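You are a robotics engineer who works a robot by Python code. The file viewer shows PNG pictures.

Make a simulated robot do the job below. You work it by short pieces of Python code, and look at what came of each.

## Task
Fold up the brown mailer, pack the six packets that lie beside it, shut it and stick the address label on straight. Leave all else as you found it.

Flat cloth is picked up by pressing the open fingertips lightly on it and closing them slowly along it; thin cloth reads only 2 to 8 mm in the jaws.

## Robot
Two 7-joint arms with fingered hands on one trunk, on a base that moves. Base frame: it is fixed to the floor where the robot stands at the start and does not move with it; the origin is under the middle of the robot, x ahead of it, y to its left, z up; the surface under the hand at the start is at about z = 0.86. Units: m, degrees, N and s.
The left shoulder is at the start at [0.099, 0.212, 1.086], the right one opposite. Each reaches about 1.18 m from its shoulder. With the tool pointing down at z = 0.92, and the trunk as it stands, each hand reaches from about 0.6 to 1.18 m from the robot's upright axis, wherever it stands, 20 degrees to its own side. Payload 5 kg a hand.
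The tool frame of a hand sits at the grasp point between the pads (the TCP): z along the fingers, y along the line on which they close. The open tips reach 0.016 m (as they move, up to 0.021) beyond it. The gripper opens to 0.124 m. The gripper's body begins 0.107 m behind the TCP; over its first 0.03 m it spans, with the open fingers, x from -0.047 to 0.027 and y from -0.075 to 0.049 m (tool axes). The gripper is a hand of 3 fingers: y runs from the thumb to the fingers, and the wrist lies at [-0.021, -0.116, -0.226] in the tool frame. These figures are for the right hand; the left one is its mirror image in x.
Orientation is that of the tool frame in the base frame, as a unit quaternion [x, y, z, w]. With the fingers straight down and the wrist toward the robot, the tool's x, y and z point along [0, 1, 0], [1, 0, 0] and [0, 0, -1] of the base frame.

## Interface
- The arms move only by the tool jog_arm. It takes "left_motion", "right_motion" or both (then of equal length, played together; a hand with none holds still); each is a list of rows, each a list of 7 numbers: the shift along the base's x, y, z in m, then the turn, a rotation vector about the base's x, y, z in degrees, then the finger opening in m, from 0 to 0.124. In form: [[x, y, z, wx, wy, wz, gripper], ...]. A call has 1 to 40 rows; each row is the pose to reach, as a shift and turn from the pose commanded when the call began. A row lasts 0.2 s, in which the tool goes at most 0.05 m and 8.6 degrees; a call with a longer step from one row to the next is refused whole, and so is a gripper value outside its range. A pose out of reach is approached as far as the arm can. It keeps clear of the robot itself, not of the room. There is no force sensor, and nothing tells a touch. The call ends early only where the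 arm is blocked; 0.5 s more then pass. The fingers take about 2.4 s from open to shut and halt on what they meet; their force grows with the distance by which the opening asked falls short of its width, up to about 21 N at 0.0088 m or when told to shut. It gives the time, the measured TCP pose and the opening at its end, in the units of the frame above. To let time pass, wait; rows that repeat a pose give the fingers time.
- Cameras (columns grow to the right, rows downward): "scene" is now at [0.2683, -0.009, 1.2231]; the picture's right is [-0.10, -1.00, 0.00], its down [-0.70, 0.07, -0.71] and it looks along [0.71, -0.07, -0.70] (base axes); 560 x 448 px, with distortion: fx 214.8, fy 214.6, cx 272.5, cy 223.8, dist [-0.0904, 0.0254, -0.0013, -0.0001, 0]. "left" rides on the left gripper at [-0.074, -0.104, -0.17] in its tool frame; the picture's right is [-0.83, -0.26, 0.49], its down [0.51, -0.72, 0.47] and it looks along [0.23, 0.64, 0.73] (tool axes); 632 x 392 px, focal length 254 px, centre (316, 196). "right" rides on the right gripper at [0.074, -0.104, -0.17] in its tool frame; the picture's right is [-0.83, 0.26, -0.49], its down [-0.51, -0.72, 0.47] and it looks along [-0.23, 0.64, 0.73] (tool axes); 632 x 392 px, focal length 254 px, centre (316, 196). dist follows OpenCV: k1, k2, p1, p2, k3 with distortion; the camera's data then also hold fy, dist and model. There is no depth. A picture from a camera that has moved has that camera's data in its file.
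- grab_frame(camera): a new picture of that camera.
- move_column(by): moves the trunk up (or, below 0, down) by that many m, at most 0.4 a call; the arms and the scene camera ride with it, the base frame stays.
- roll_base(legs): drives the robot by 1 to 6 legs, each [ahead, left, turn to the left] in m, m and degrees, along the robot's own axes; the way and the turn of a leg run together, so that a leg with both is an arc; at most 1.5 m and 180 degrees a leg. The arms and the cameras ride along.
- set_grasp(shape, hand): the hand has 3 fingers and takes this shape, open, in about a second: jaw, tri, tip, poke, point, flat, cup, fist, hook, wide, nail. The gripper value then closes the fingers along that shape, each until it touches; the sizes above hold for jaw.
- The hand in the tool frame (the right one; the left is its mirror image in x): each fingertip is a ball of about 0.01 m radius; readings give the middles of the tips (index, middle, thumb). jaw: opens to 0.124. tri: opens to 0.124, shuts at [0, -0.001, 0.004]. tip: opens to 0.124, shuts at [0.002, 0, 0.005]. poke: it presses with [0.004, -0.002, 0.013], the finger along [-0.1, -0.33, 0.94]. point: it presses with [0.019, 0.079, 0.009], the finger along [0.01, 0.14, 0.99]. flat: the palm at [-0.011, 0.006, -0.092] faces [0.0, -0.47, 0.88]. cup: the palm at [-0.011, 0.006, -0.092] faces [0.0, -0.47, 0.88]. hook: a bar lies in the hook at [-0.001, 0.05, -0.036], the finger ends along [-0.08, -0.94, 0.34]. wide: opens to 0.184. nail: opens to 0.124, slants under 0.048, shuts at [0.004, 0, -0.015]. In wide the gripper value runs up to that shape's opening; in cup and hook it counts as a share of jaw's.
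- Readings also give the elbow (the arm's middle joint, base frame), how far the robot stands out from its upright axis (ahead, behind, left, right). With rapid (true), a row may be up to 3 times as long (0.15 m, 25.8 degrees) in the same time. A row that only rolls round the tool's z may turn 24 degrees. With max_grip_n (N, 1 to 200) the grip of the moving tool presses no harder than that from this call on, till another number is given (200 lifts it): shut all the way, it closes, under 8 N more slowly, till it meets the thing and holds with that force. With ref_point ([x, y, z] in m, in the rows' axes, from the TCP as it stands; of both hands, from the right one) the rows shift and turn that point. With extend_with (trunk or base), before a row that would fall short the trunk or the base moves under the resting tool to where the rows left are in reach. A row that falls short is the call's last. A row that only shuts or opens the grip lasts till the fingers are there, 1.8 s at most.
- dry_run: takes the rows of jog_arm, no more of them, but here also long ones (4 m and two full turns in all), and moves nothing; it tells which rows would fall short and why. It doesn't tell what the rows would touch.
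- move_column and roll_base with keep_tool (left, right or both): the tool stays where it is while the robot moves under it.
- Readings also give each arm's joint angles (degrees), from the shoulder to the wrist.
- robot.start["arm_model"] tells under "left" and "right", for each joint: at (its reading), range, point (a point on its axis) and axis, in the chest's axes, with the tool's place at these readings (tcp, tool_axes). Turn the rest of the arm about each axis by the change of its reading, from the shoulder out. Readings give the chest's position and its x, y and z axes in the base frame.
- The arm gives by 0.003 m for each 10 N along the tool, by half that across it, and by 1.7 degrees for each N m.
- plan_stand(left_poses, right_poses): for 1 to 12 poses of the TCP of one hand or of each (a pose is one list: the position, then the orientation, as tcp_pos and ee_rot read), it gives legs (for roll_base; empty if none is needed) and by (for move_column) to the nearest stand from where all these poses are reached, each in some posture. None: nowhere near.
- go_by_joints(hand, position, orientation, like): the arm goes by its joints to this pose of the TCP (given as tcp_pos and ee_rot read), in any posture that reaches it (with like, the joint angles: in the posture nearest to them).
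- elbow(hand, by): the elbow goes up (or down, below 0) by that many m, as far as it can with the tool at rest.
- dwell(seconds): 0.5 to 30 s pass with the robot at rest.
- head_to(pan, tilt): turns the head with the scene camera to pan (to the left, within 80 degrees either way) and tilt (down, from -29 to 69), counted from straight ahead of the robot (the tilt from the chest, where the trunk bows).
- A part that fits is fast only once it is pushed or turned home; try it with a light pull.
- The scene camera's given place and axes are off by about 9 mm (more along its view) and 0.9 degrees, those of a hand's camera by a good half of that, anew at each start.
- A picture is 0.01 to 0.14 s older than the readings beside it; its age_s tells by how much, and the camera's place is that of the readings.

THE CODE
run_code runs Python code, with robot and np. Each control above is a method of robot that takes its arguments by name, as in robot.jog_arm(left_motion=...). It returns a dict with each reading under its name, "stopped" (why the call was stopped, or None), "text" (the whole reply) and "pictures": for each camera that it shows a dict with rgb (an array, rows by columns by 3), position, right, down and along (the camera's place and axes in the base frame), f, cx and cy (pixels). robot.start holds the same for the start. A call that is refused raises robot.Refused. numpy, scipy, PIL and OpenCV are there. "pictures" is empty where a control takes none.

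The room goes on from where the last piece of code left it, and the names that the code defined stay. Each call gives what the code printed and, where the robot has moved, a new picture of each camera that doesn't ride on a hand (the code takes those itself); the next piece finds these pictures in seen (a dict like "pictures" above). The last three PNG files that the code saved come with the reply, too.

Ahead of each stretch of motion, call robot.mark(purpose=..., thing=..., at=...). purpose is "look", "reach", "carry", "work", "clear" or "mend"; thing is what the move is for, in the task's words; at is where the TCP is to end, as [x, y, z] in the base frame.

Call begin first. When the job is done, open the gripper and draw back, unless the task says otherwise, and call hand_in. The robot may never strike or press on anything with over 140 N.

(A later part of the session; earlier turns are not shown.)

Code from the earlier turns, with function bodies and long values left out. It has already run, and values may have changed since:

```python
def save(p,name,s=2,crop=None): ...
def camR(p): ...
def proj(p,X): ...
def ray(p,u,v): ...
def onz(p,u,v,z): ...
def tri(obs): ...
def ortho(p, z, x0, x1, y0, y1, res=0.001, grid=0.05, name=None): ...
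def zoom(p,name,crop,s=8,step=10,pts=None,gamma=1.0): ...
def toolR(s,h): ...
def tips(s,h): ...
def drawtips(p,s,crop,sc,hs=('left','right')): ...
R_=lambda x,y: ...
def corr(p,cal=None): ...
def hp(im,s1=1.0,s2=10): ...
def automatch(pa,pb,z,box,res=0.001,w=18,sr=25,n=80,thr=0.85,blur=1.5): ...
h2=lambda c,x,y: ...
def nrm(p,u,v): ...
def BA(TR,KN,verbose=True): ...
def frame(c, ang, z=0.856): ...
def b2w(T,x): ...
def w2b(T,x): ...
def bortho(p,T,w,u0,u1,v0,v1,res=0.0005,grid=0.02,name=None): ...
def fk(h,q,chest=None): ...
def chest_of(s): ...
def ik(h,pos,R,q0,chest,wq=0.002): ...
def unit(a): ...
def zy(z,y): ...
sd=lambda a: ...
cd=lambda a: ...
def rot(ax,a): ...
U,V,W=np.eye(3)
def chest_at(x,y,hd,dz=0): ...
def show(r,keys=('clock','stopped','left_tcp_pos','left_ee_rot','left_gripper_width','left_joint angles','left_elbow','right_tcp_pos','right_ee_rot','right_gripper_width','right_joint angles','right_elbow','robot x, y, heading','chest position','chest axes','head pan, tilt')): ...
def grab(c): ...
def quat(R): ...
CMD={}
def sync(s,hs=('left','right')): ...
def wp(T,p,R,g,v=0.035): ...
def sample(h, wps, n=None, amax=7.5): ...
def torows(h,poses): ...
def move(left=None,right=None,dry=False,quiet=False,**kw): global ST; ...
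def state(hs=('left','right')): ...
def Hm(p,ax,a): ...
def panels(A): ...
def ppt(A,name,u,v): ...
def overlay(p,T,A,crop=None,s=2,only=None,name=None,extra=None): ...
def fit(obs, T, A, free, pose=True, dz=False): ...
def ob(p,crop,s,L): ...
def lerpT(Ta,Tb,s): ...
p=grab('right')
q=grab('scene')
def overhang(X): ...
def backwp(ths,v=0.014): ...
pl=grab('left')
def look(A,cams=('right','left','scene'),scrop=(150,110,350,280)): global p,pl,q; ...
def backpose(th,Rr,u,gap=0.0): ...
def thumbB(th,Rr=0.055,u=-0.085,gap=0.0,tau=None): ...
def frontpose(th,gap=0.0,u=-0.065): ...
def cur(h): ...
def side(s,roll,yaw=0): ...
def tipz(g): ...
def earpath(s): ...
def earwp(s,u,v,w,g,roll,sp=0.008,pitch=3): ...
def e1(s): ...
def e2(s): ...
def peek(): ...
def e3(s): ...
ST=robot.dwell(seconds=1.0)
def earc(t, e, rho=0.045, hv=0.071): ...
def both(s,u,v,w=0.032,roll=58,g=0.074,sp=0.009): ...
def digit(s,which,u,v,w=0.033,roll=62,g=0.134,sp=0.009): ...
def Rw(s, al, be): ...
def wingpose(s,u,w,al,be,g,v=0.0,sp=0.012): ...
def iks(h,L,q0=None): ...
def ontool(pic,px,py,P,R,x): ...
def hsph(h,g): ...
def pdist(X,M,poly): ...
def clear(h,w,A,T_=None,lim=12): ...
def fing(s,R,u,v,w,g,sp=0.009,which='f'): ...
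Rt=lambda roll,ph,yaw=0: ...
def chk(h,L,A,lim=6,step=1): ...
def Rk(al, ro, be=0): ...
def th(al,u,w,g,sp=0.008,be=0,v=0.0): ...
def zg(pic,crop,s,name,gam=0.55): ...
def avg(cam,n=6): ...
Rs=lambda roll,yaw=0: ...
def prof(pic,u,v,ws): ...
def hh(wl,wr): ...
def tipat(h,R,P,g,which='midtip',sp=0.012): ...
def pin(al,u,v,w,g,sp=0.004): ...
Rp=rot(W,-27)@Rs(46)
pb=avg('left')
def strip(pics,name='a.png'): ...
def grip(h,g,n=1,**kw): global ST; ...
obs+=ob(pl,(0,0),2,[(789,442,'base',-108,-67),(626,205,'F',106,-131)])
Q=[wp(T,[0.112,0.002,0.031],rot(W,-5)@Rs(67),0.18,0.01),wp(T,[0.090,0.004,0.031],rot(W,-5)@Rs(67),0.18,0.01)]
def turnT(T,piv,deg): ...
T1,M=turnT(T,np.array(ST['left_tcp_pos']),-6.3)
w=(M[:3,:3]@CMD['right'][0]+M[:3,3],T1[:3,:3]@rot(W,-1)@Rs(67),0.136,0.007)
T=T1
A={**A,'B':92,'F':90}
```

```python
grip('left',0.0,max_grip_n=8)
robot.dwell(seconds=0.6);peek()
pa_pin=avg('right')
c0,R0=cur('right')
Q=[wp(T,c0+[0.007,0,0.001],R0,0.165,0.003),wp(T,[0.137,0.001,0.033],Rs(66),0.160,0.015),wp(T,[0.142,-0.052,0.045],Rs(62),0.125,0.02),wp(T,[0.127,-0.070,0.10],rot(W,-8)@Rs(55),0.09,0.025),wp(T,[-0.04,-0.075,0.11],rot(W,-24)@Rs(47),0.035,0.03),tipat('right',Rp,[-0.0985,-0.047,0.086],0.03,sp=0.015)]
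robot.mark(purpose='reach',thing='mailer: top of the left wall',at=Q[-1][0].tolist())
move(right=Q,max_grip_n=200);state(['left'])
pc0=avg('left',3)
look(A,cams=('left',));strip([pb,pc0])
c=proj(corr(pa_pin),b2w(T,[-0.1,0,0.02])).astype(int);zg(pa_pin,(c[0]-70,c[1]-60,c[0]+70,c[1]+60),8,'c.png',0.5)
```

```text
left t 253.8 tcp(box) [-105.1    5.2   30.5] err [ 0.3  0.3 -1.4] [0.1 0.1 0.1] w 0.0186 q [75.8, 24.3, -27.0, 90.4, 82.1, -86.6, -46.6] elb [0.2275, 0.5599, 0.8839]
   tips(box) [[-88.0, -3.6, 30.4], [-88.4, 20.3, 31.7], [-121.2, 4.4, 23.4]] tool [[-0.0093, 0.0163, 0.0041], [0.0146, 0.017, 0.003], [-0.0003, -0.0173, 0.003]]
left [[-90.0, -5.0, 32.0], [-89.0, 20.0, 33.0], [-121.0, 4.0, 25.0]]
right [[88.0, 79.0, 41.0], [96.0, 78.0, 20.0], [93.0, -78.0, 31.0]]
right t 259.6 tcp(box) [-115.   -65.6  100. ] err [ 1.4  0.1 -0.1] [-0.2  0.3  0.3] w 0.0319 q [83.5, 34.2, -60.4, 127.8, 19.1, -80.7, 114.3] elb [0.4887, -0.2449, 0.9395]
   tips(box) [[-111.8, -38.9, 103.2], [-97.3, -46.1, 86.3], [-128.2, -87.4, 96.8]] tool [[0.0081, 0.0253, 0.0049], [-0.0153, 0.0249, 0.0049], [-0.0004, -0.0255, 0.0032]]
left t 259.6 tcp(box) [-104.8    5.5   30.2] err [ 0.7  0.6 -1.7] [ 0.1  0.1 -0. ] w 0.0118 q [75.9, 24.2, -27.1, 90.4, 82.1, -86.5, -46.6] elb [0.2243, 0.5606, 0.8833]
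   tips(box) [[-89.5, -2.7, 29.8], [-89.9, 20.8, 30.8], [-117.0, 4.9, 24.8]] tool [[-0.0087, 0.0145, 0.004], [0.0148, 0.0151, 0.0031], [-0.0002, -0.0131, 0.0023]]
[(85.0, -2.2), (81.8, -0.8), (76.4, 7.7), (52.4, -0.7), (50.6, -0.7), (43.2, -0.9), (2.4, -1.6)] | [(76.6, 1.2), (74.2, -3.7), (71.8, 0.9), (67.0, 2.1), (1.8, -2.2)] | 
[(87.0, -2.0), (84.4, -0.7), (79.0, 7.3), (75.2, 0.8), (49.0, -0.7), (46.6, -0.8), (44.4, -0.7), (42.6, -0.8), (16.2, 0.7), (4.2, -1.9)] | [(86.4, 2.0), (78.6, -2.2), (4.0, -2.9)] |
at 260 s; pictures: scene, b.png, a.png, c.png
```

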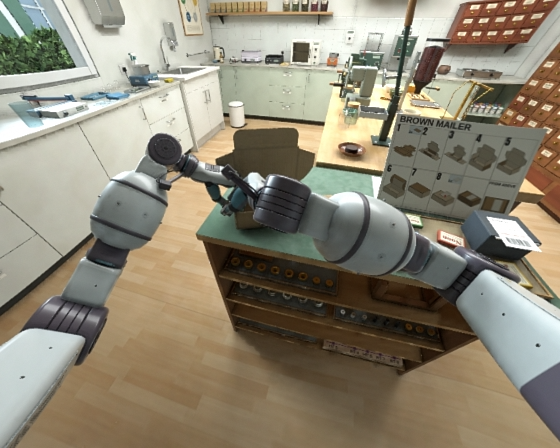

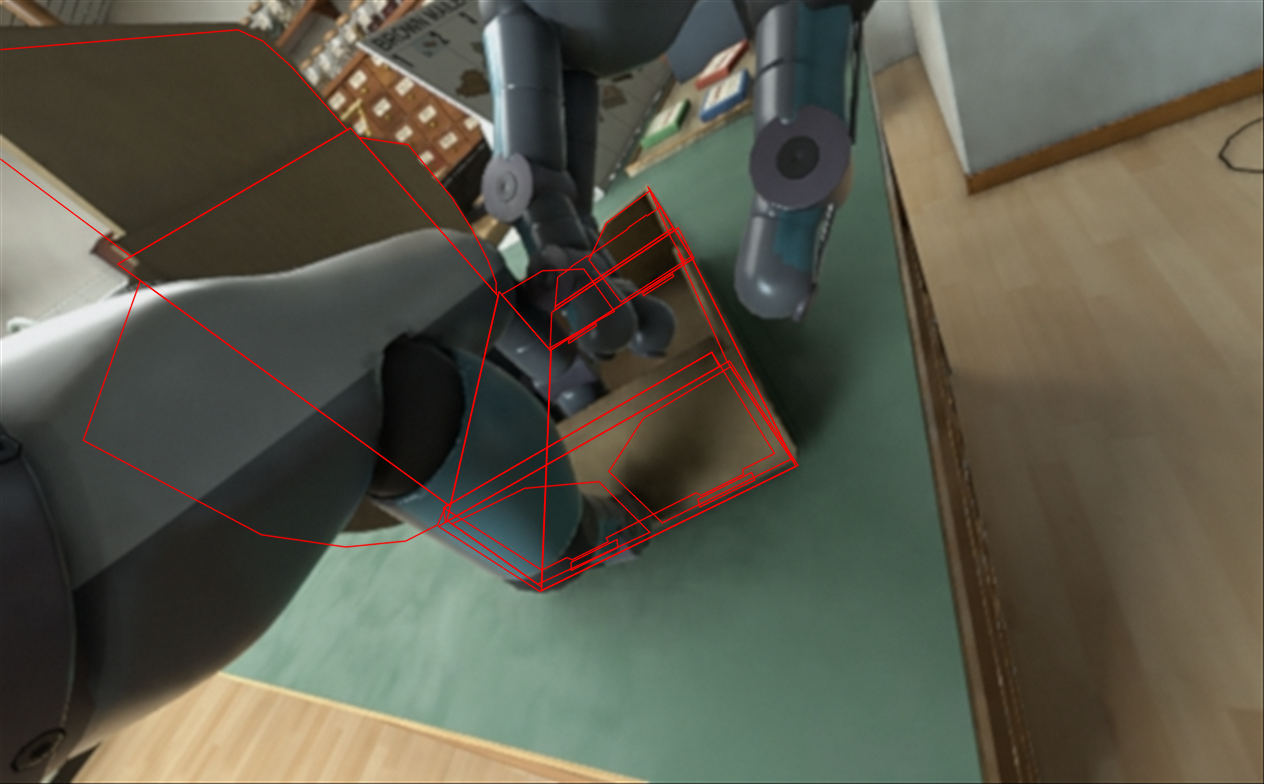

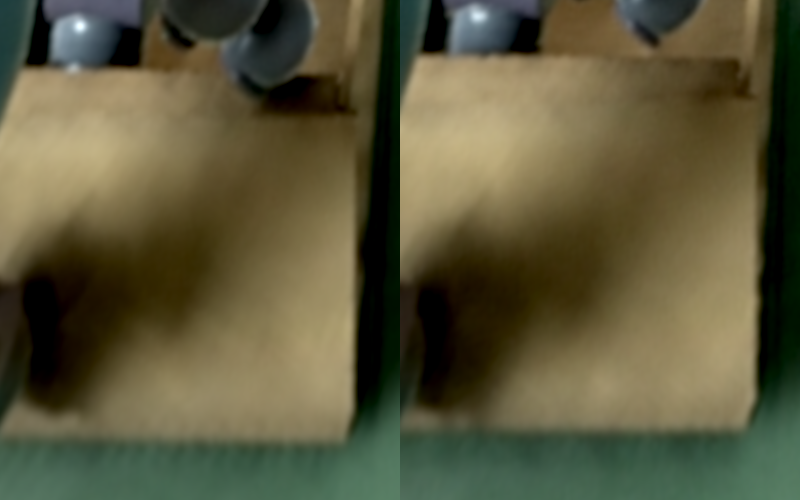

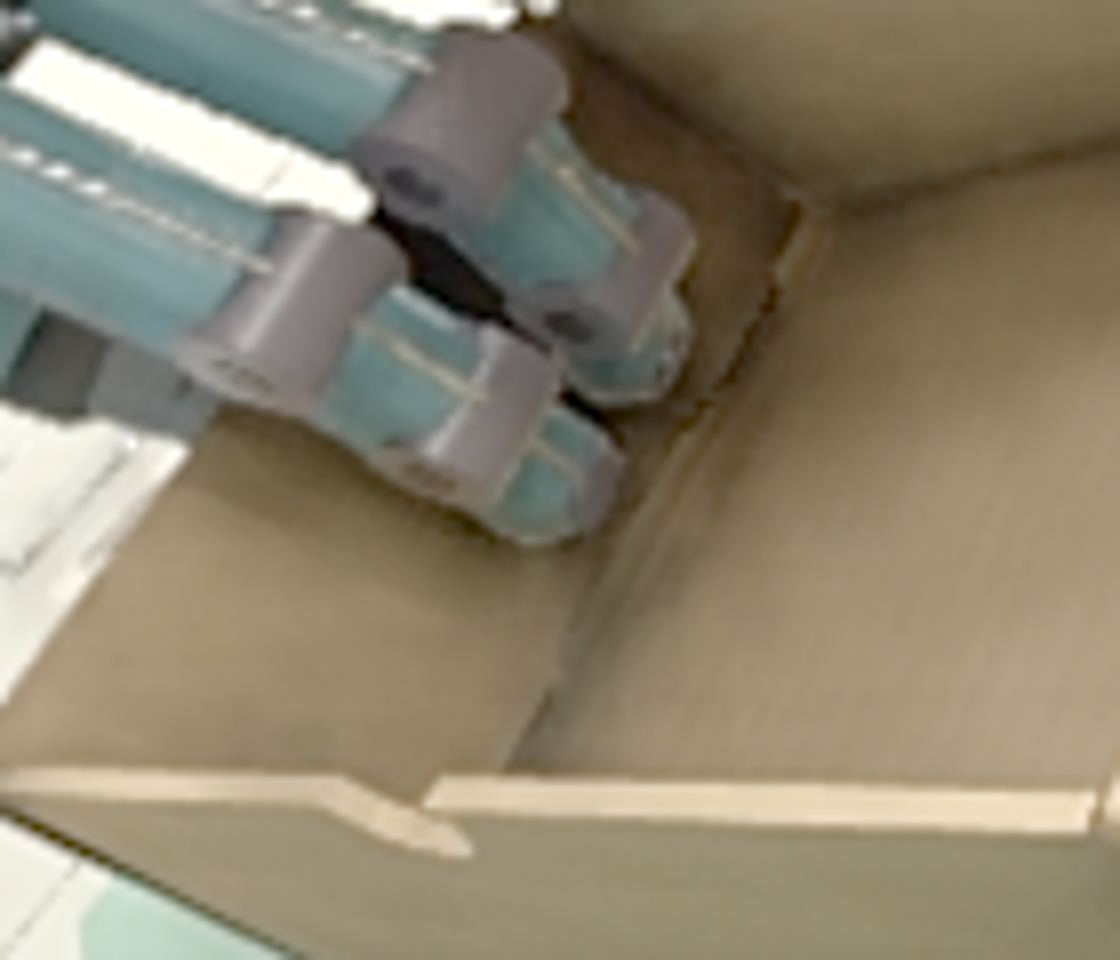

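```python
Q=[tipat('right',Rp,[-0.0965,-0.047,0.079],0.03,sp=0.005),tipat('right',Rp,[-0.0975,-0.047,0.069],0.03,sp=0.002)]
robot.mark(purpose='work',thing='mailer: press the left wall tabs home',at=Q[-1][0].tolist())
move(right=Q);state(['left'])
pc1=avg('left',4);strip([pb,pc0,pc1])
zg(pc1,(270,130,420,270),7,'b.png')
```

```text
right t 261.6 tcp(box) [-113.   -65.4   83.8] err [2.4 0.3 0.7] [-0.2  0.3  0.2] w 0.0316 q [81.8, 34.5, -60.8, 127.5, 17.4, -79.3, 114.3] elb [0.4828, -0.2484, 0.9291]
   tips(box) [[-109.8, -38.7, 87.0], [-95.6, -46.0, 70.3], [-126.2, -87.1, 80.6]] tool [[0.0081, 0.0253, 0.0049], [-0.015, 0.0247, 0.0049], [-0.0004, -0.0255, 0.0032]]
left t 261.6 tcp(box) [-105.     5.5   30.1] err [ 0.4  0.6 -1.8] [ 0.3  0.2 -0.1] w 0.0114 q [75.9, 24.2, -27.1, 90.3, 82.2, -86.6, -46.7] elb [0.2243, 0.5606, 0.8833]
   tips(box) [[-91.9, -2.0, 29.5], [-90.3, 22.1, 29.6], [-117.4, 6.1, 22.8]] tool [[-0.0078, 0.0124, 0.0036], [0.0162, 0.0146, 0.0042], [0.001, -0.0137, 0.0042]]
[(85.0, -2.2), (81.8, -0.8), (76.4, 7.7), (52.4, -0.7), (50.6, -0.7), (43.2, -0.9), (2.4, -1.6)] | [(76.6, 1.2), (74.2, -3.7), (71.8, 0.9), (67.0, 2.1), (1.8, -2.2)] | 
[(87.0, -2.0), (84.4, -0.7), (79.0, 7.3), (75.2, 0.8), (49.0, -0.7), (46.6, -0.8), (44.4, -0.7), (42.6, -0.8), (16.2, 0.7), (4.2, -1.9)] | [(86.4, 2.0), (78.6, -2.2), (4.0, -2.9)] | 
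[(85.8, -2.4), (74.2, 6.0), (19.0, 0.7), (-2.4, -2.1)] | [(85.8, -1.1), (84.4, -1.1), (76.2, -1.0), (71.2, 1.7), (69.2, -1.9), (59.6, 1.5), (-9.0, -2.5)] |
at 262 s; pictures: scene, a.png, b.png
```

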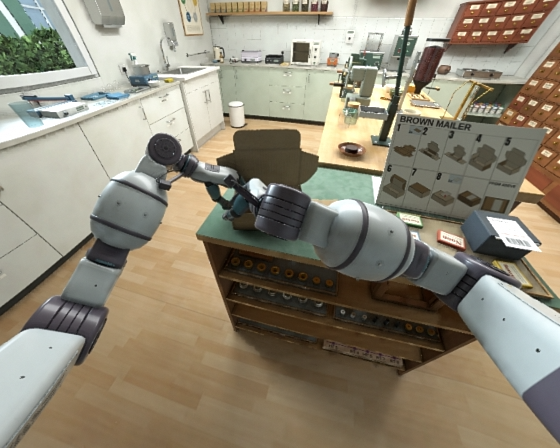

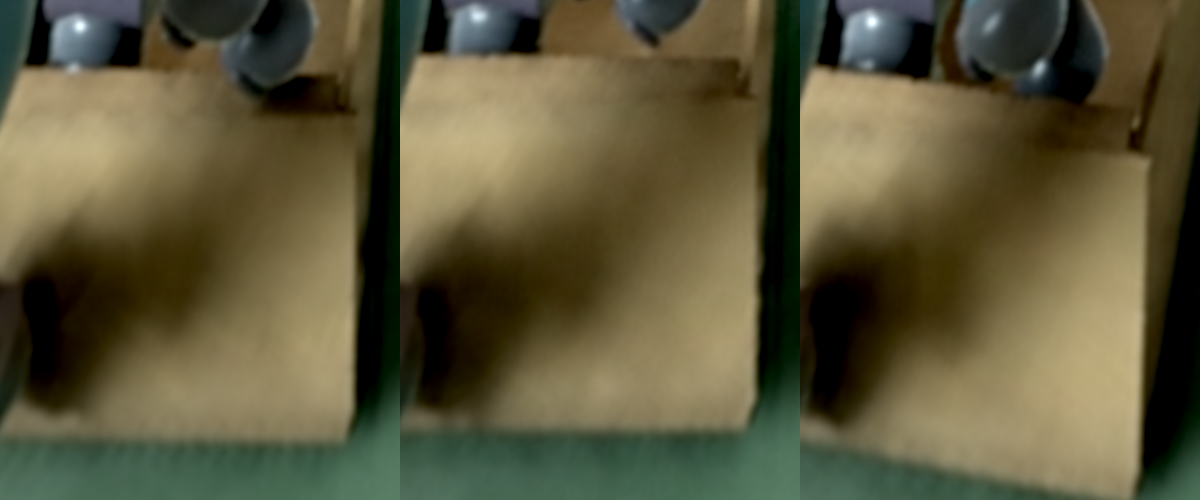

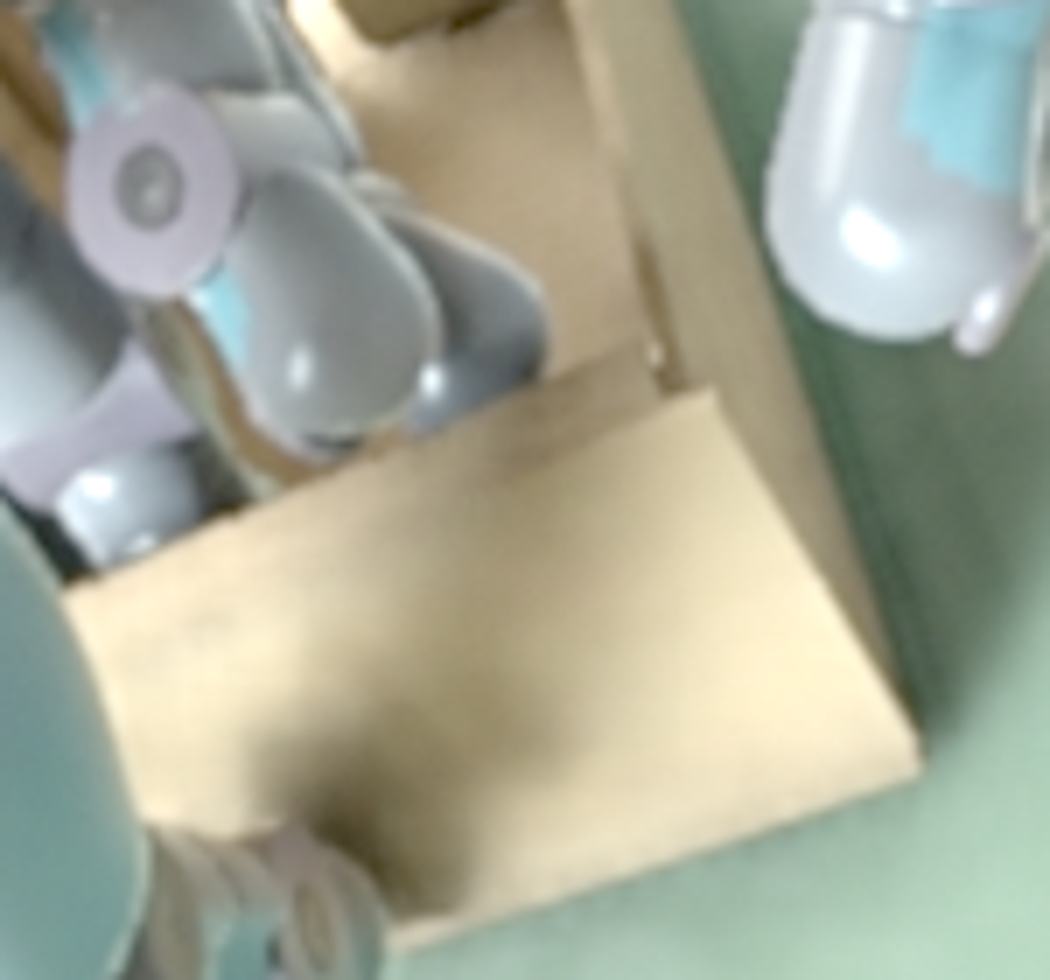

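```python
T1,M=turnT(T,np.array(ST['left_tcp_pos']),-9.5)
def RkS(s,al,ro,be=0): # s=+1 right hand (points to -u), s=-1 left hand
    h=-s*U;z=cd(al)*h-sd(al)*W;up=sd(al)*h+cd(al)*W
    y=cd(ro)*V+sd(ro)*up;f=cd(ro)*(-up)+sd(ro)*V
    return zy(cd(be)*z+sd(be)*f,y)
Tk=T;T=T1
Af={**A,'B':90,'F':90,'lid':0,'sL':80,'iL':100}
for al,be in ((45,0),(45,10),(50,15),(55,15)):
  for g in (0.005,0.02):
    R=RkS(1,al,90,be);w=fing(1,R,-0.100,-0.040,0.077,g)
    nm,C,r=hsph('right',g);X=w2b(T,w[0]+C@w[1].T)
    print(al,be,g,(X[[nm.index('idxtip'),nm.index('midtip'),nm.index('thtip')]]*1000).round().tolist(),hh(CMD['left'],w),clear('right',w,Af,lim=8))
  iks('right',[w])
T=Tk
```

```text
45 0 0.005 [[-100.0, -52.0, 77.0], [-100.0, -28.0, 77.0], [-82.0, -44.0, 62.0]] ('idx0', 'mid1', 3) {'eFL': ('idxtip', 6), 'oL': ('midtip', 3), 'sL': ('midtip', -1), 'iL': ('midtip', -1)}
45 0 0.02 [[-100.0, -52.0, 77.0], [-100.0, -28.0, 77.0], [-72.0, -44.0, 51.0]] ('idx0', 'mid1', 3) {'F': ('th1', 8), 'eFL': ('idxtip', 6), 'oL': ('midtip', 3), 'sL': ('midtip', -1), 'iL': ('midtip', -1)}
[103.  46. -86.  99. -18.  30.  90.] 0.0 0.0 elb [ 0.51 -0.32  1.07] wrist(box) [104. -23. 137.]
45 10 0.005 [[-102.0, -52.0, 75.0], [-99.0, -28.0, 78.0], [-83.0, -44.0, 61.0]] ('idx0', 'mid1', 11) {'F': ('th1', 4), 'eFL': ('idxtip', 4), 'oL': ('idxtip', 1), 'sL': ('idxtip', -2), 'iL': ('idxtip', -2)}
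45 10 0.02 [[-102.0, -52.0, 75.0], [-99.0, -28.0, 78.0], [-72.0, -44.0, 50.0]] ('idx0', 'mid1', 11) {'F': ('th1', 0), 'eFL': ('idxtip', 4), 'oL': ('idxtip', 1), 'sL': ('idxtip', -2), 'iL': ('idxtip', -2)}
[101.  49. -85. 105. -19.  18.  84.] 0.0 0.0 elb [ 0.5  -0.34  1.06] wrist(box) [104. -55. 137.]
50 15 0.005 [[-102.0, -52.0, 75.0], [-98.0, -28.0, 79.0], [-82.0, -44.0, 63.0]] ('idx0', 'mid1', 14) {'F': ('th1', 4), 'eFL': ('idxtip', 3), 'oL': ('idxtip', 0), 'sL': ('idxtip', -3), 'iL': ('idxtip', -3)}
50 15 0.02 [[-102.0, -52.0, 75.0], [-98.0, -28.0, 79.0], [-70.0, -44.0, 53.0]] ('idx0', 'mid1', 14) {'F': ('th1', 0), 'eFL': ('idxtip', 3), 'oL': ('idxtip', 0), 'sL': ('idxtip', -3), 'iL': ('idxtip', -3)}
[110.  49. -95. 109. -21.  10.  85.] 0.0 0.0 elb [ 0.51 -0.34  1.11] wrist(box) [ 97. -72. 153.]
55 15 0.005 [[-102.0, -52.0, 74.0], [-98.0, -28.0, 80.0], [-81.0, -44.0, 64.0]] ('palm', 'mid1', 13) {'F': ('th2', 6), 'eFL': ('idxtip', 3), 'oL': ('idxtip', 0), 'sL': ('idxtip', -3), 'iL': ('idxtip', -3)}
55 15 0.02 [[-102.0, -52.0, 74.0], [-98.0, -28.0, 80.0], [-68.0, -44.0, 55.0]] ('palm', 'mid1', 14) {'F': ('th1', 2), 'eFL': ('idxtip', 3), 'oL': ('idxtip', 0), 'sL': ('idxtip', -3), 'iL': ('idxtip', -3)}
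[ 120.   48. -105.  110.  -20.    8.   88.] 0.0 0.0 elb [ 0.53 -0.33  1.16] wrist(box) [ 89. -72. 170.]
at 262 s; pictures: none, as the robot has not moved
```

```python
c0,R0=cur('right')
Q=[wp(T,c0+[0.008,0,0.018],R0,0.03,0.01),wp(T,[-0.07,-0.072,0.118],rot(W,-20)@RkS(1,46,25),0.02,0.02)]
T=T1
Rq=RkS(1,48,90,10)
Q+=[fing(1,Rq,-0.075,-0.042,0.108,0.004,0.02)]
chk('right',Q,Af,lim=8);print([hh(CMD['left'],w)[2] for w in sample('right',Q,sample('right',Q))])
move(right=Q,dry=True)
robot.mark(purpose='mend',thing='mailer: top of the left wall',at=Q[-1][0].tolist())
move(right=Q);state(['left'])
look({**A,'sL':70,'iL':110})
```

```text
[10, 10, 12, 16, 21, 27, 27, 24, 22, 19, 17, 15, 14, 12, 11, 10]
16 rows: every row is in reach
right fingertips at the last pose, as now bent (base frame): [[0.613, 0.317, 0.976], [0.635, 0.319, 0.979], [0.628, 0.279, 0.944]]
right t 265.3 tcp(box) [-62.4 -47.4 104.1] err [ 1.6 -0.6  0.3] [ 0.1 -0.  -0.3] w 0.0065 q [131.6, 47.5, -119.5, 108.3, 35.7, 19.8, 41.9] elb [0.5202, -0.326, 1.2264]
   tips(box) [[-72.5, -54.8, 106.0], [-71.6, -31.5, 110.4], [-58.3, -47.6, 97.1]] tool [[0.0083, 0.0087, 0.0039], [-0.0153, 0.0111, 0.0042], [0.0006, -0.0077, 0.0024]]
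left t 265.3 tcp(box) [-104.8    5.5   29.9] err [ 0.6  0.7 -2. ] [ 0.1  0.2 -0. ] w 0.0095 q [75.8, 24.2, -27.1, 90.3, 82.1, -86.5, -46.7] elb [0.226, 0.5603, 0.8861]
   tips(box) [[-88.1, 0.3, 28.7], [-93.3, 22.9, 29.3], [-115.8, 3.9, 24.3]] tool [[-0.0084, 0.0146, 0.0048], [0.0148, 0.0141, 0.0041], [0.0006, -0.0121, 0.0028]]
at 265 s; pictures: scene, a.png, b.png, c.png
```

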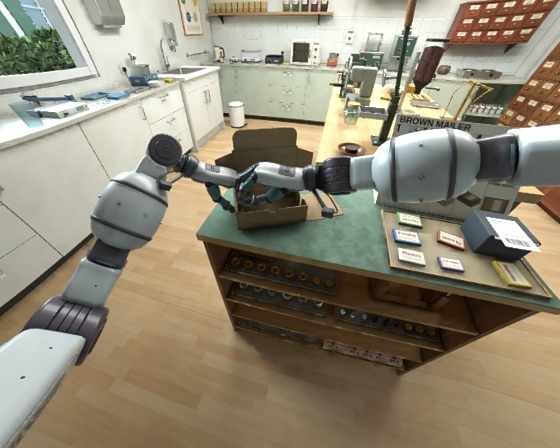

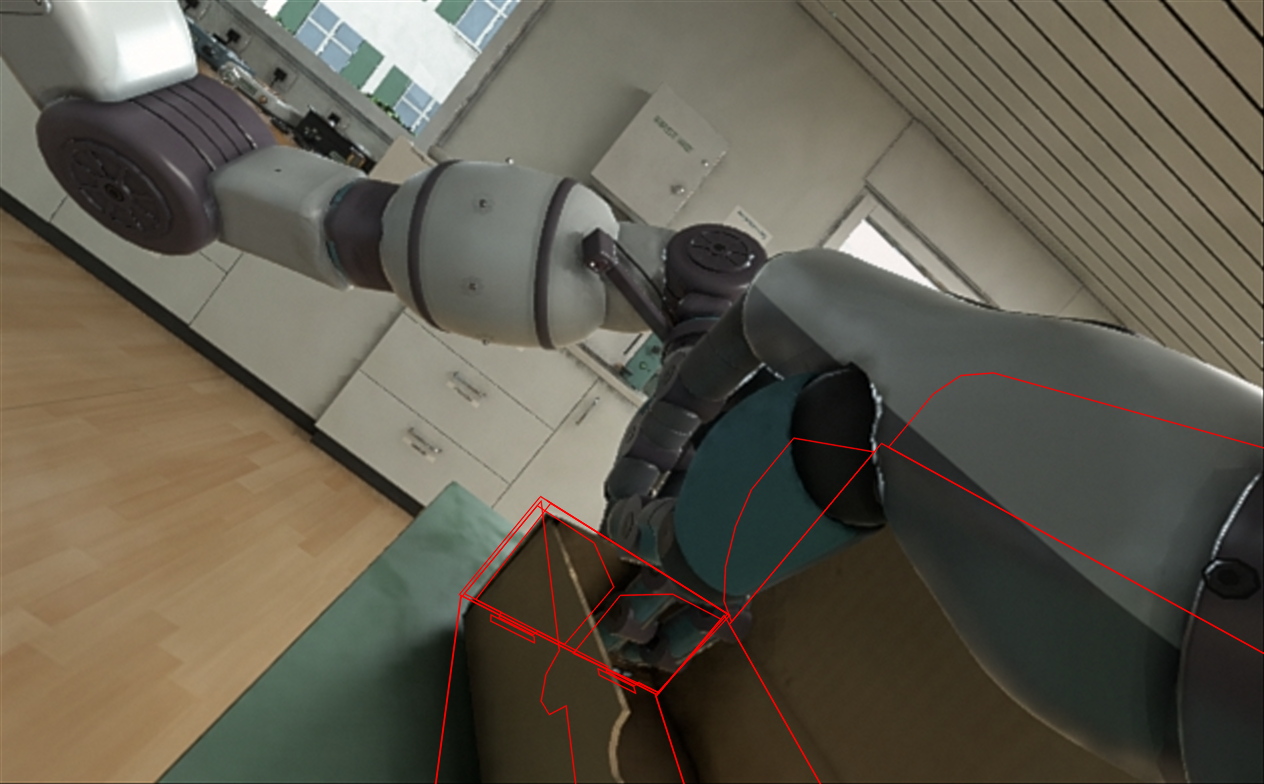

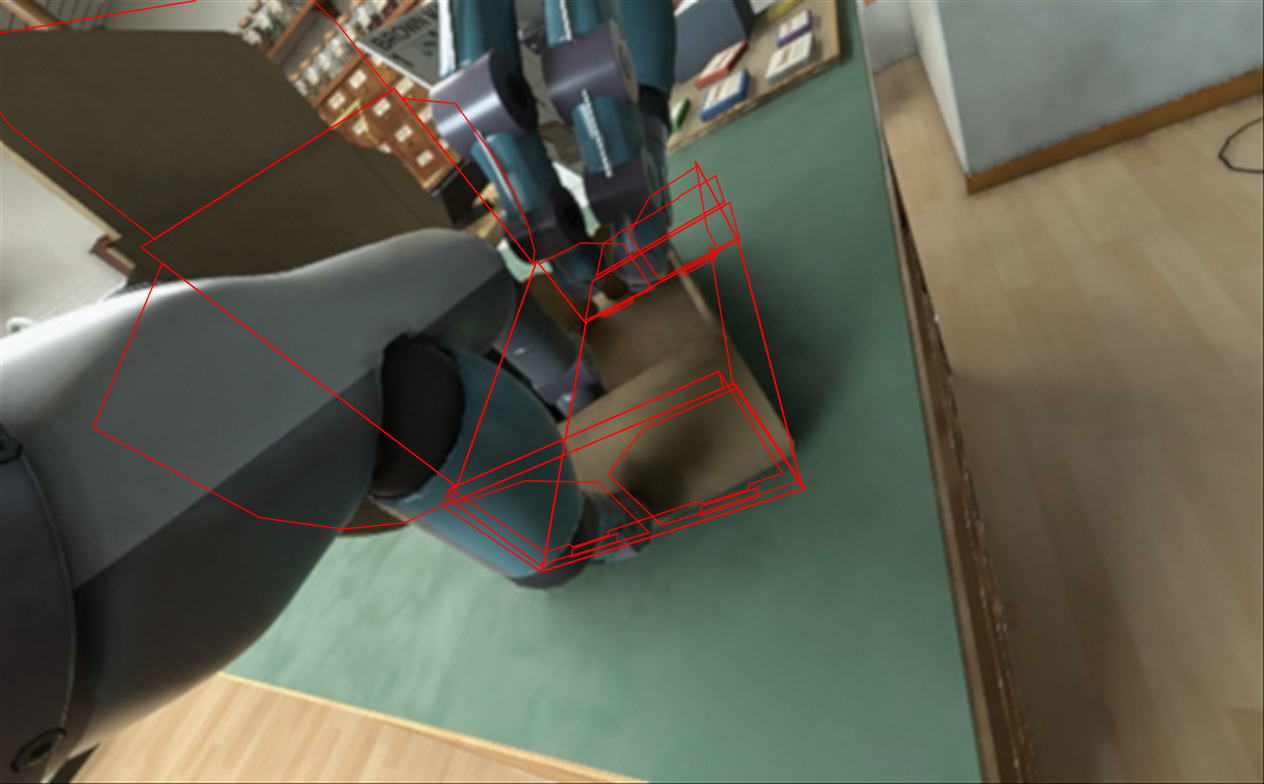

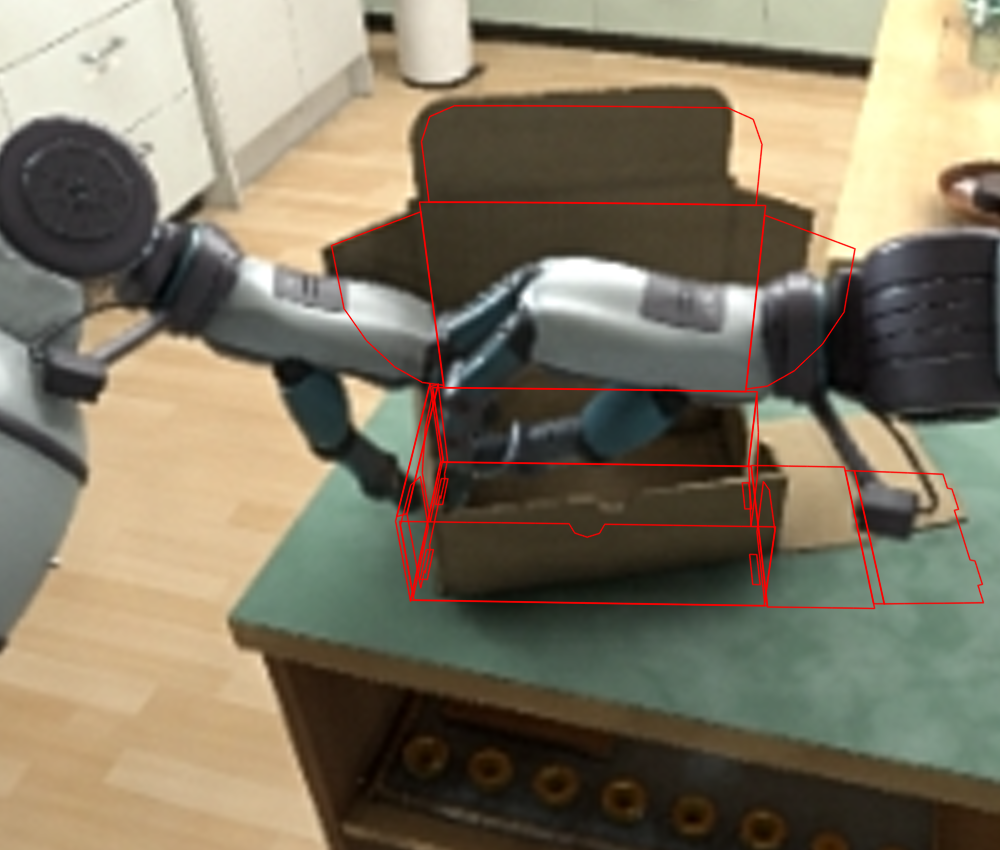

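```python
pc2=avg('left',4);pq=avg('scene',4)
zg(pc2,(270,130,420,270),7,'b.png')
zg(pq,(225,190,345,235),10,'c.png')
obs=ob(p,(0,0),2,[(465,613,'base',-108,-67),(549,517,'F',-106,-131),(627,711,'F',-10,-131)])
obs+=ob(q,(150,110),5,[(441,597,'base',-108,-67),(787,477,'F',106,-131),(781,552,'base',108,-67),(968,518,'iR',241,-62),(597,497,'F',-10,-131)])
obs+=ob(pl,(0,0),2,[(796,455,'base',-108,-67)])
T,A=fit(obs,Tk,{**A,'F':90},['F'],dz=True);state()
strip([pb,pc0,pc2])
```

```text
pose [703.1 248.4  23.7 861.2] {'F': 92.0} res [-2.8, 1.0, 0.0, -0.0, -0.2, -0.4, -0.9, 0.3, -0.1, -1.2, -0.4, -0.1, 0.2, 0.4, -0.6, -0.4, -1.4, -0.3]
left t 265.3 tcp(box) [-105.4    6.9   28.2] err [ 0.7  0.6 -2. ] [ 0.2  0.1 -0. ] w 0.0095 q [75.8, 24.2, -27.1, 90.3, 82.1, -86.5, -46.7] elb [0.226, 0.5603, 0.8861]
   tips(box) [[-90.2, -1.8, 27.0], [-90.4, 21.4, 27.6], [-116.4, 7.7, 22.6]] tool [[-0.0084, 0.0146, 0.0048], [0.0148, 0.0141, 0.0041], [0.0006, -0.0121, 0.0028]]
right t 265.3 tcp(box) [-75.2 -53.8 102.4] err [ 1.4 -0.9  0.3] [ 0.  -0.1 -0.3] w 0.0065 q [131.6, 47.5, -119.5, 108.3, 35.7, 19.8, 41.9] elb [0.5202, -0.326, 1.2264]
   tips(box) [[-86.6, -59.0, 104.3], [-80.8, -36.4, 108.7], [-71.3, -54.9, 95.4]] tool [[0.0083, 0.0087, 0.0039], [-0.0153, 0.0111, 0.0042], [0.0006, -0.0077, 0.0024]]
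[(82.0, -1.9), (73.2, 7.1), (39.6, -0.8), (-2.0, -1.6)] | [(88.6, -0.7), (87.2, -0.8), (85.8, -0.8), (70.6, -5.9), (62.6, 1.8), (-4.6, -2.3)] | 
[(84.2, -1.6), (76.0, 6.6), (72.2, 0.8), (12.6, 0.7), (-0.0, -2.0)] | [(83.6, 0.7), (74.4, -1.9), (-2.0, -2.9)] | 
[(85.4, -0.8), (83.0, -1.6), (76.0, 7.4), (43.8, -0.7), (40.4, -0.7), (1.2, -1.4)] | [(69.2, -0.9), (66.0, -1.2), (1.0, -2.7)] |
at 265 s; pictures: b.png, c.png, a.png
```

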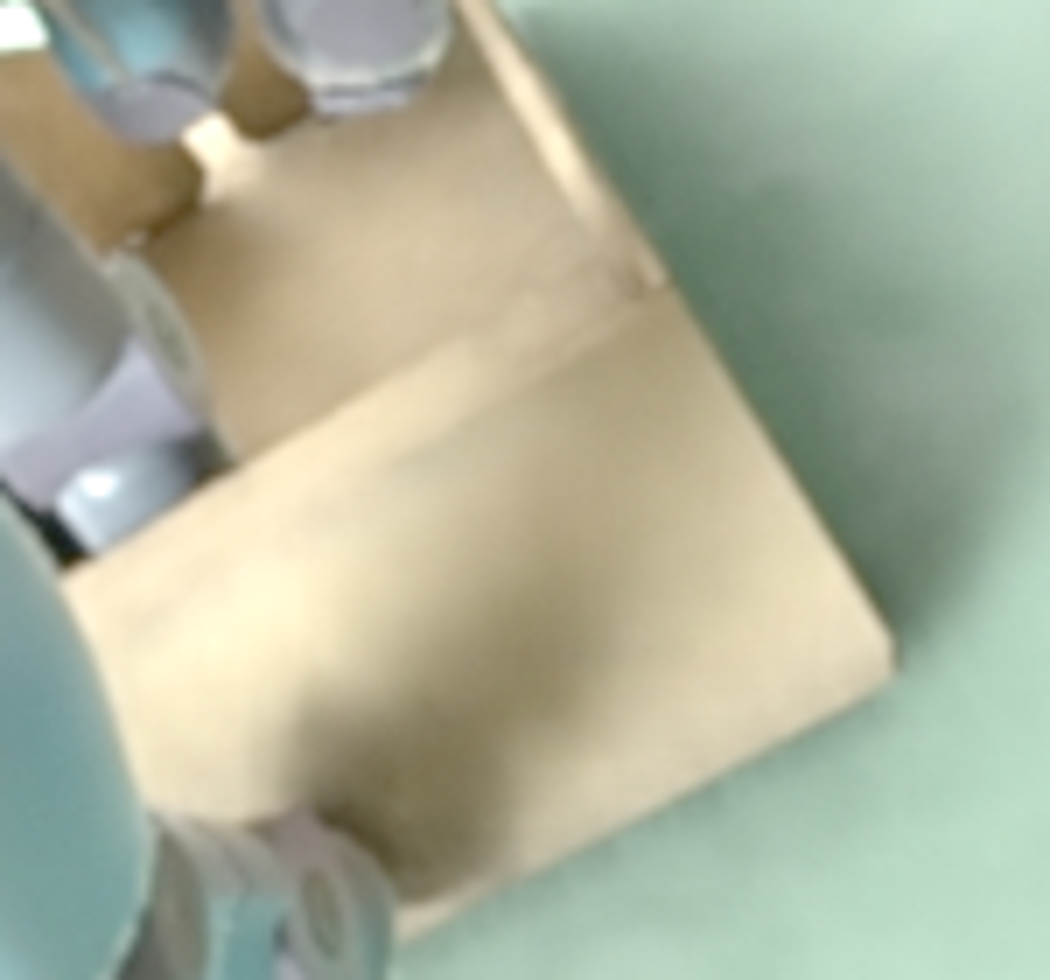

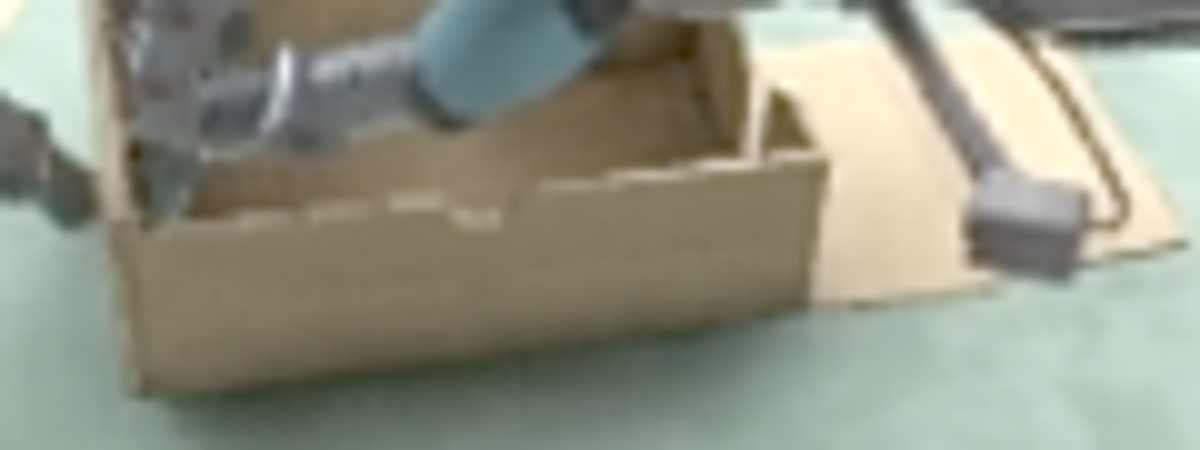

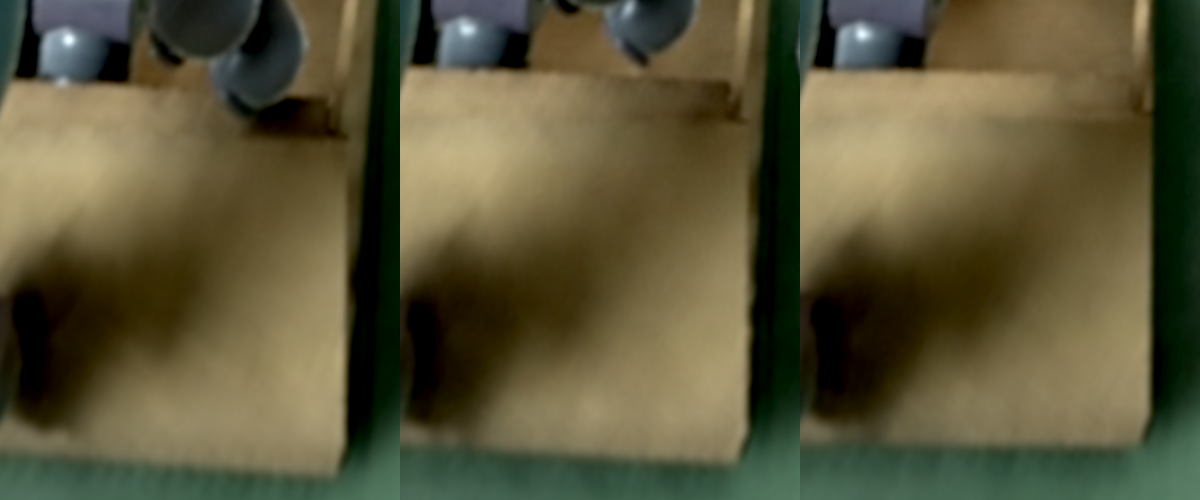

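```python
T=frame(T[:2,3],np.degrees(np.arctan2(T[1,1],T[0,1])),0.8595)
FT=np.array(ST['right_fingertips'])[:2]
Rq=RkS(1,47,90,7)
d=(FT[1]-FT[0])@Rq.T;Rq=rot(W,np.degrees(np.arctan2(d[0],d[1])))@Rq;print(((FT-FT.mean(0))@Rq.T*1000).round(1))
def pads(u,v,w,sp): return wp(T,np.array([u,v,w])-Rq@FT.mean(0),Rq,0.004,sp)
Q=[pads(-0.1015,-0.042,0.092,0.012),pads(-0.1015,-0.042,0.085,0.004)]
print([hh(CMD['left'],w) for w in Q+[pads(-0.101,-0.042,0.075,0.01)]],clear('right',pads(-0.101,-0.042,0.075,0.01),Af))
robot.mark(purpose='reach',thing='mailer: top of the left wall',at=Q[-1][0].tolist())
move(right=Q);state(['left'])
pc3=avg('left',4);strip([pc2,pc3]);zg(pc3,(270,130,420,270),7,'b.png');zg(avg('scene',4),(215,170,295,235),14,'c.png')
```

```text
[[ -0.  -11.7  -1.8]
 [ -0.   11.7   1.8]]
[('idx0', 'mid1', 7), ('idx0', 'mid1', 8), ('idx0', 'mid1', 8)] {'F': ('th1', 5), 'eFL': ('idxtip', 2), 'oL': ('idxtip', -1), 'sL': ('idxtip', -3), 'iL': ('idxtip', -3)}
right t 266.7 tcp(box) [-89.  -46.7  80.7] err [ 2.8 -0.7 -0.2] [ 0.  -0.1  0. ] w 0.0031 q [133.3, 38.4, -126.7, 95.7, 28.6, 40.4, 50.2] elb [0.5508, -0.2607, 1.2452]
   tips(box) [[-101.6, -53.6, 84.1], [-99.9, -31.9, 86.5], [-82.8, -45.5, 68.7]] tool [[0.0076, 0.0115, 0.0052], [-0.0143, 0.0119, 0.0049], [-0.0006, -0.0127, 0.0047]]
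left t 266.7 tcp(box) [-105.4    7.    29.9] err [ 0.6  0.7 -2. ] [ 0.2  0.1 -0. ] w 0.0093 q [75.8, 24.2, -27.1, 90.3, 82.1, -86.5, -46.7] elb [0.226, 0.5603, 0.8861]
   tips(box) [[-90.2, -1.7, 28.7], [-90.5, 21.6, 29.3], [-116.5, 7.8, 24.3]] tool [[-0.0084, 0.0146, 0.0048], [0.0148, 0.0141, 0.0041], [0.0006, -0.0121, 0.0028]]
[(87.0, -0.8), (84.6, -1.6), (77.8, 7.4), (45.4, -0.7), (42.2, -0.7), (3.0, -1.4)] | [(71.0, -0.9), (67.8, -1.2), (2.6, -2.7)] | 
[(84.2, -2.1), (77.8, 6.5), (3.2, -1.4)] | [(87.0, -4.4), (76.4, 1.7), (2.8, -2.4)] |
at 267 s; pictures: scene, a.png, b.png, c.png
```

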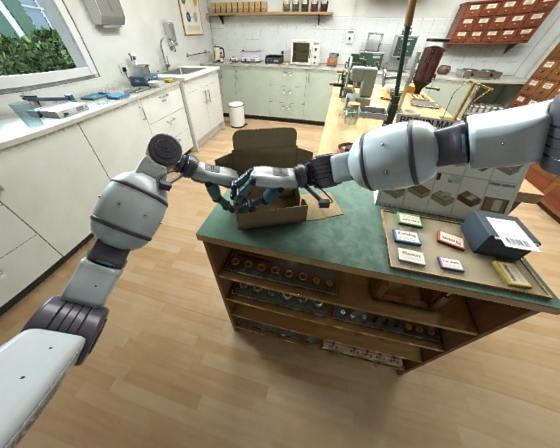

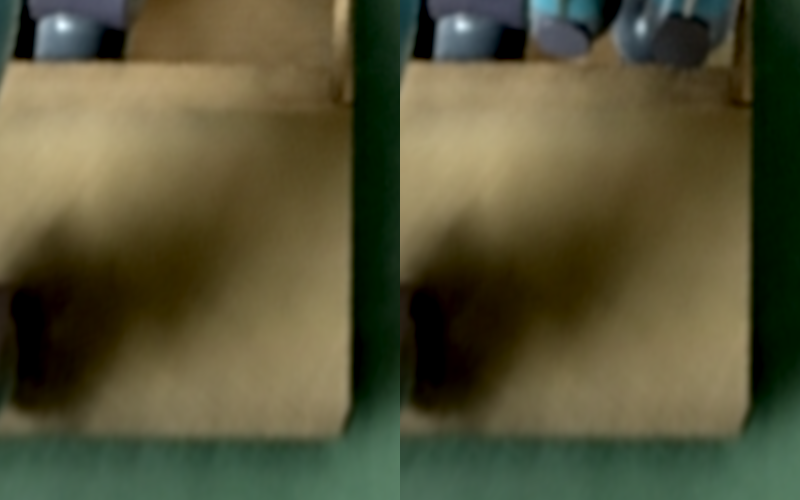

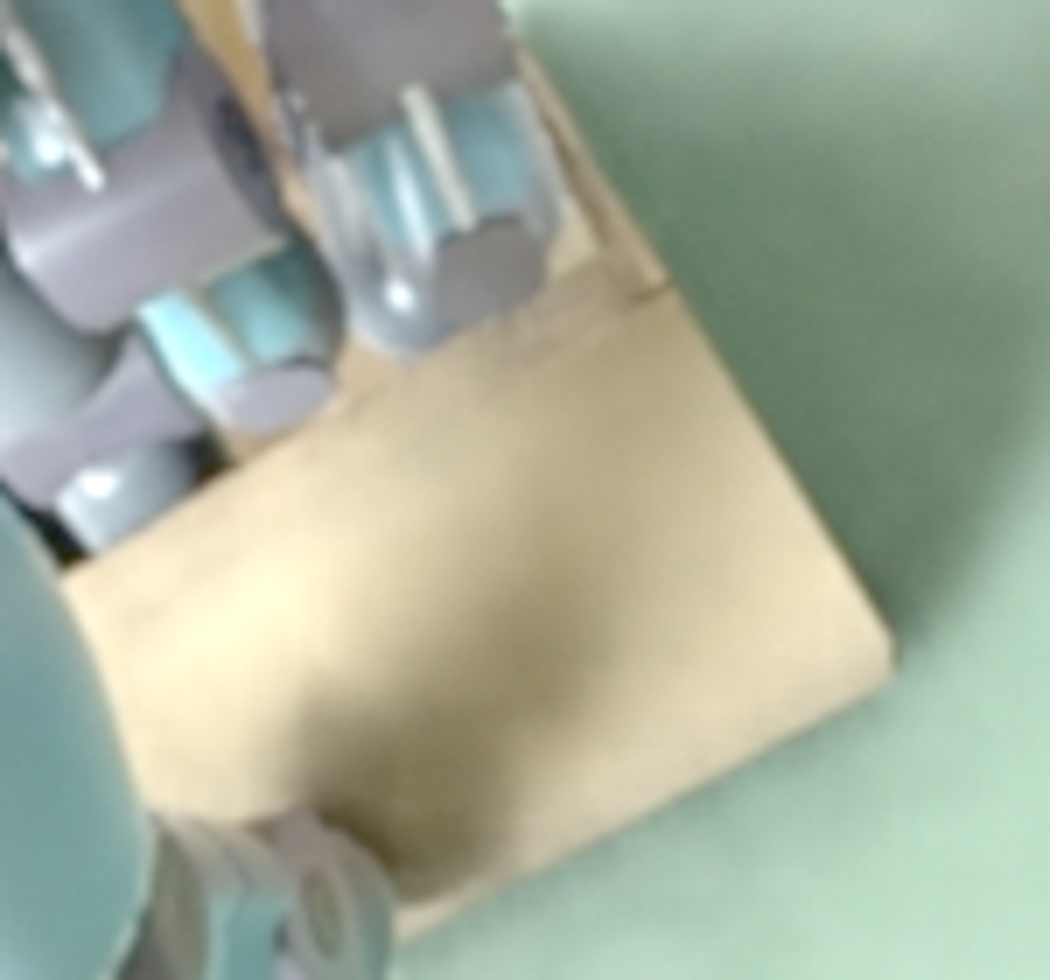

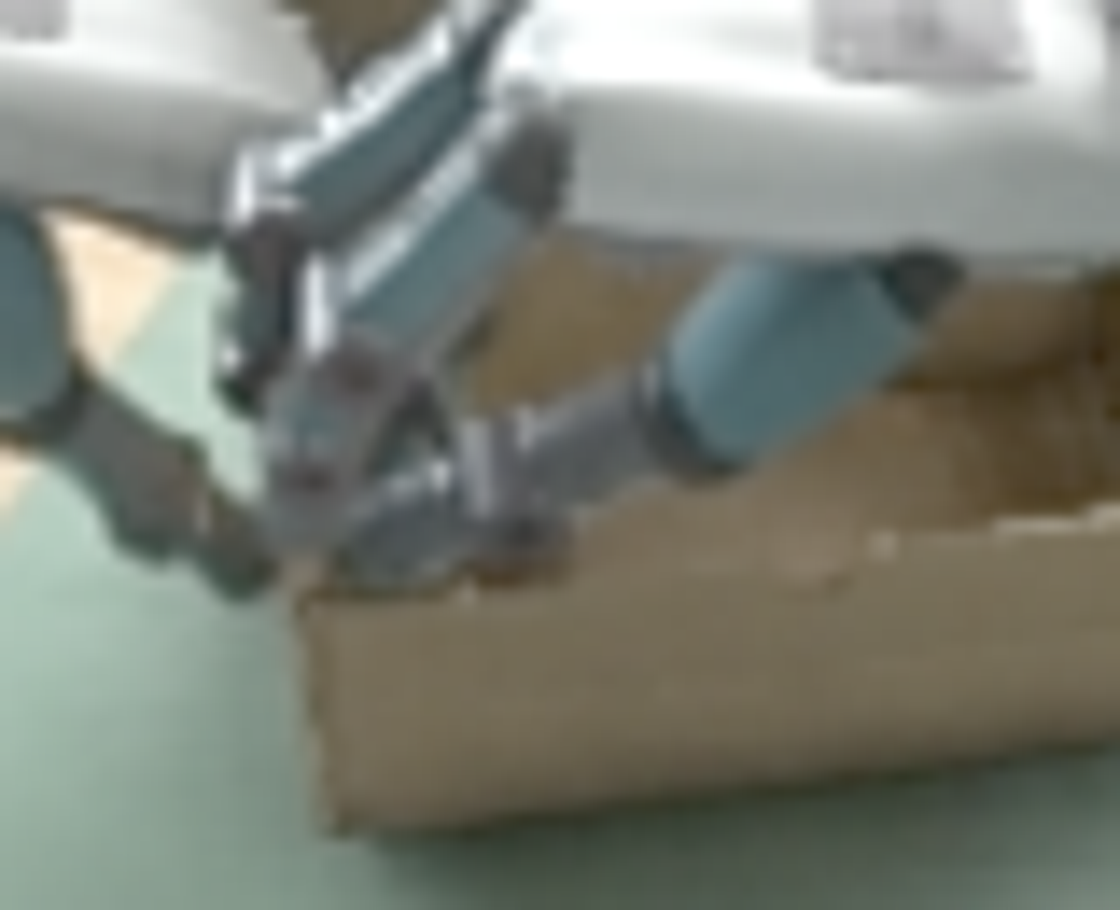

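```python
Q=[pads(-0.1015,-0.042,0.072,0.002)]
robot.mark(purpose='work',thing='mailer: press the left wall tabs home',at=Q[-1][0].tolist())
move(right=Q);state(['left'])
pc4=avg('left',4);strip([pc2,pc3,pc4]);zg(pc4,(270,130,420,270),7,'b.png')
```

```text
right t 268.5 tcp(box) [-88.9 -47.2  72.9] err [ 2.9 -1.2  5. ] [ 0.2  0.  -0. ] w 0.0037 q [132.1, 38.5, -126.2, 95.2, 28.5, 40.6, 49.5] elb [0.5489, -0.2607, 1.2329]
   tips(box) [[-102.8, -54.5, 76.7], [-99.9, -31.6, 79.2], [-82.7, -46.0, 60.9]] tool [[0.0081, 0.0128, 0.0057], [-0.0151, 0.0123, 0.0048], [-0.0006, -0.0127, 0.0047]]
left t 268.5 tcp(box) [-105.8    5.6   30.5] err [ 0.2 -0.8 -1.4] [0.3 0.2 0. ] w 0.0092 q [75.7, 24.2, -27.1, 90.2, 82.0, -86.4, -46.8] elb [0.226, 0.5603, 0.8861]
   tips(box) [[-90.7, -3.1, 29.3], [-90.9, 20.1, 29.9], [-116.9, 6.4, 24.9]] tool [[-0.0084, 0.0146, 0.0048], [0.0148, 0.0141, 0.0041], [0.0006, -0.0121, 0.0028]]
[(87.0, -0.8), (84.6, -1.6), (77.8, 7.4), (45.4, -0.7), (42.2, -0.7), (3.0, -1.4)] | [(71.0, -0.9), (67.8, -1.2), (2.6, -2.7)] | 
[(84.2, -2.1), (77.8, 6.5), (3.2, -1.4)] | [(87.0, -4.4), (76.4, 1.7), (2.8, -2.4)] | 
[(85.6, -1.5), (82.4, -0.7), (77.8, 4.8), (74.0, 0.8), (4.6, -1.2)] | [(89.4, 0.9), (80.4, -3.7), (67.6, 1.0), (3.8, -2.0)] |
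at 269 s; pictures: scene, a.png, b.png
```

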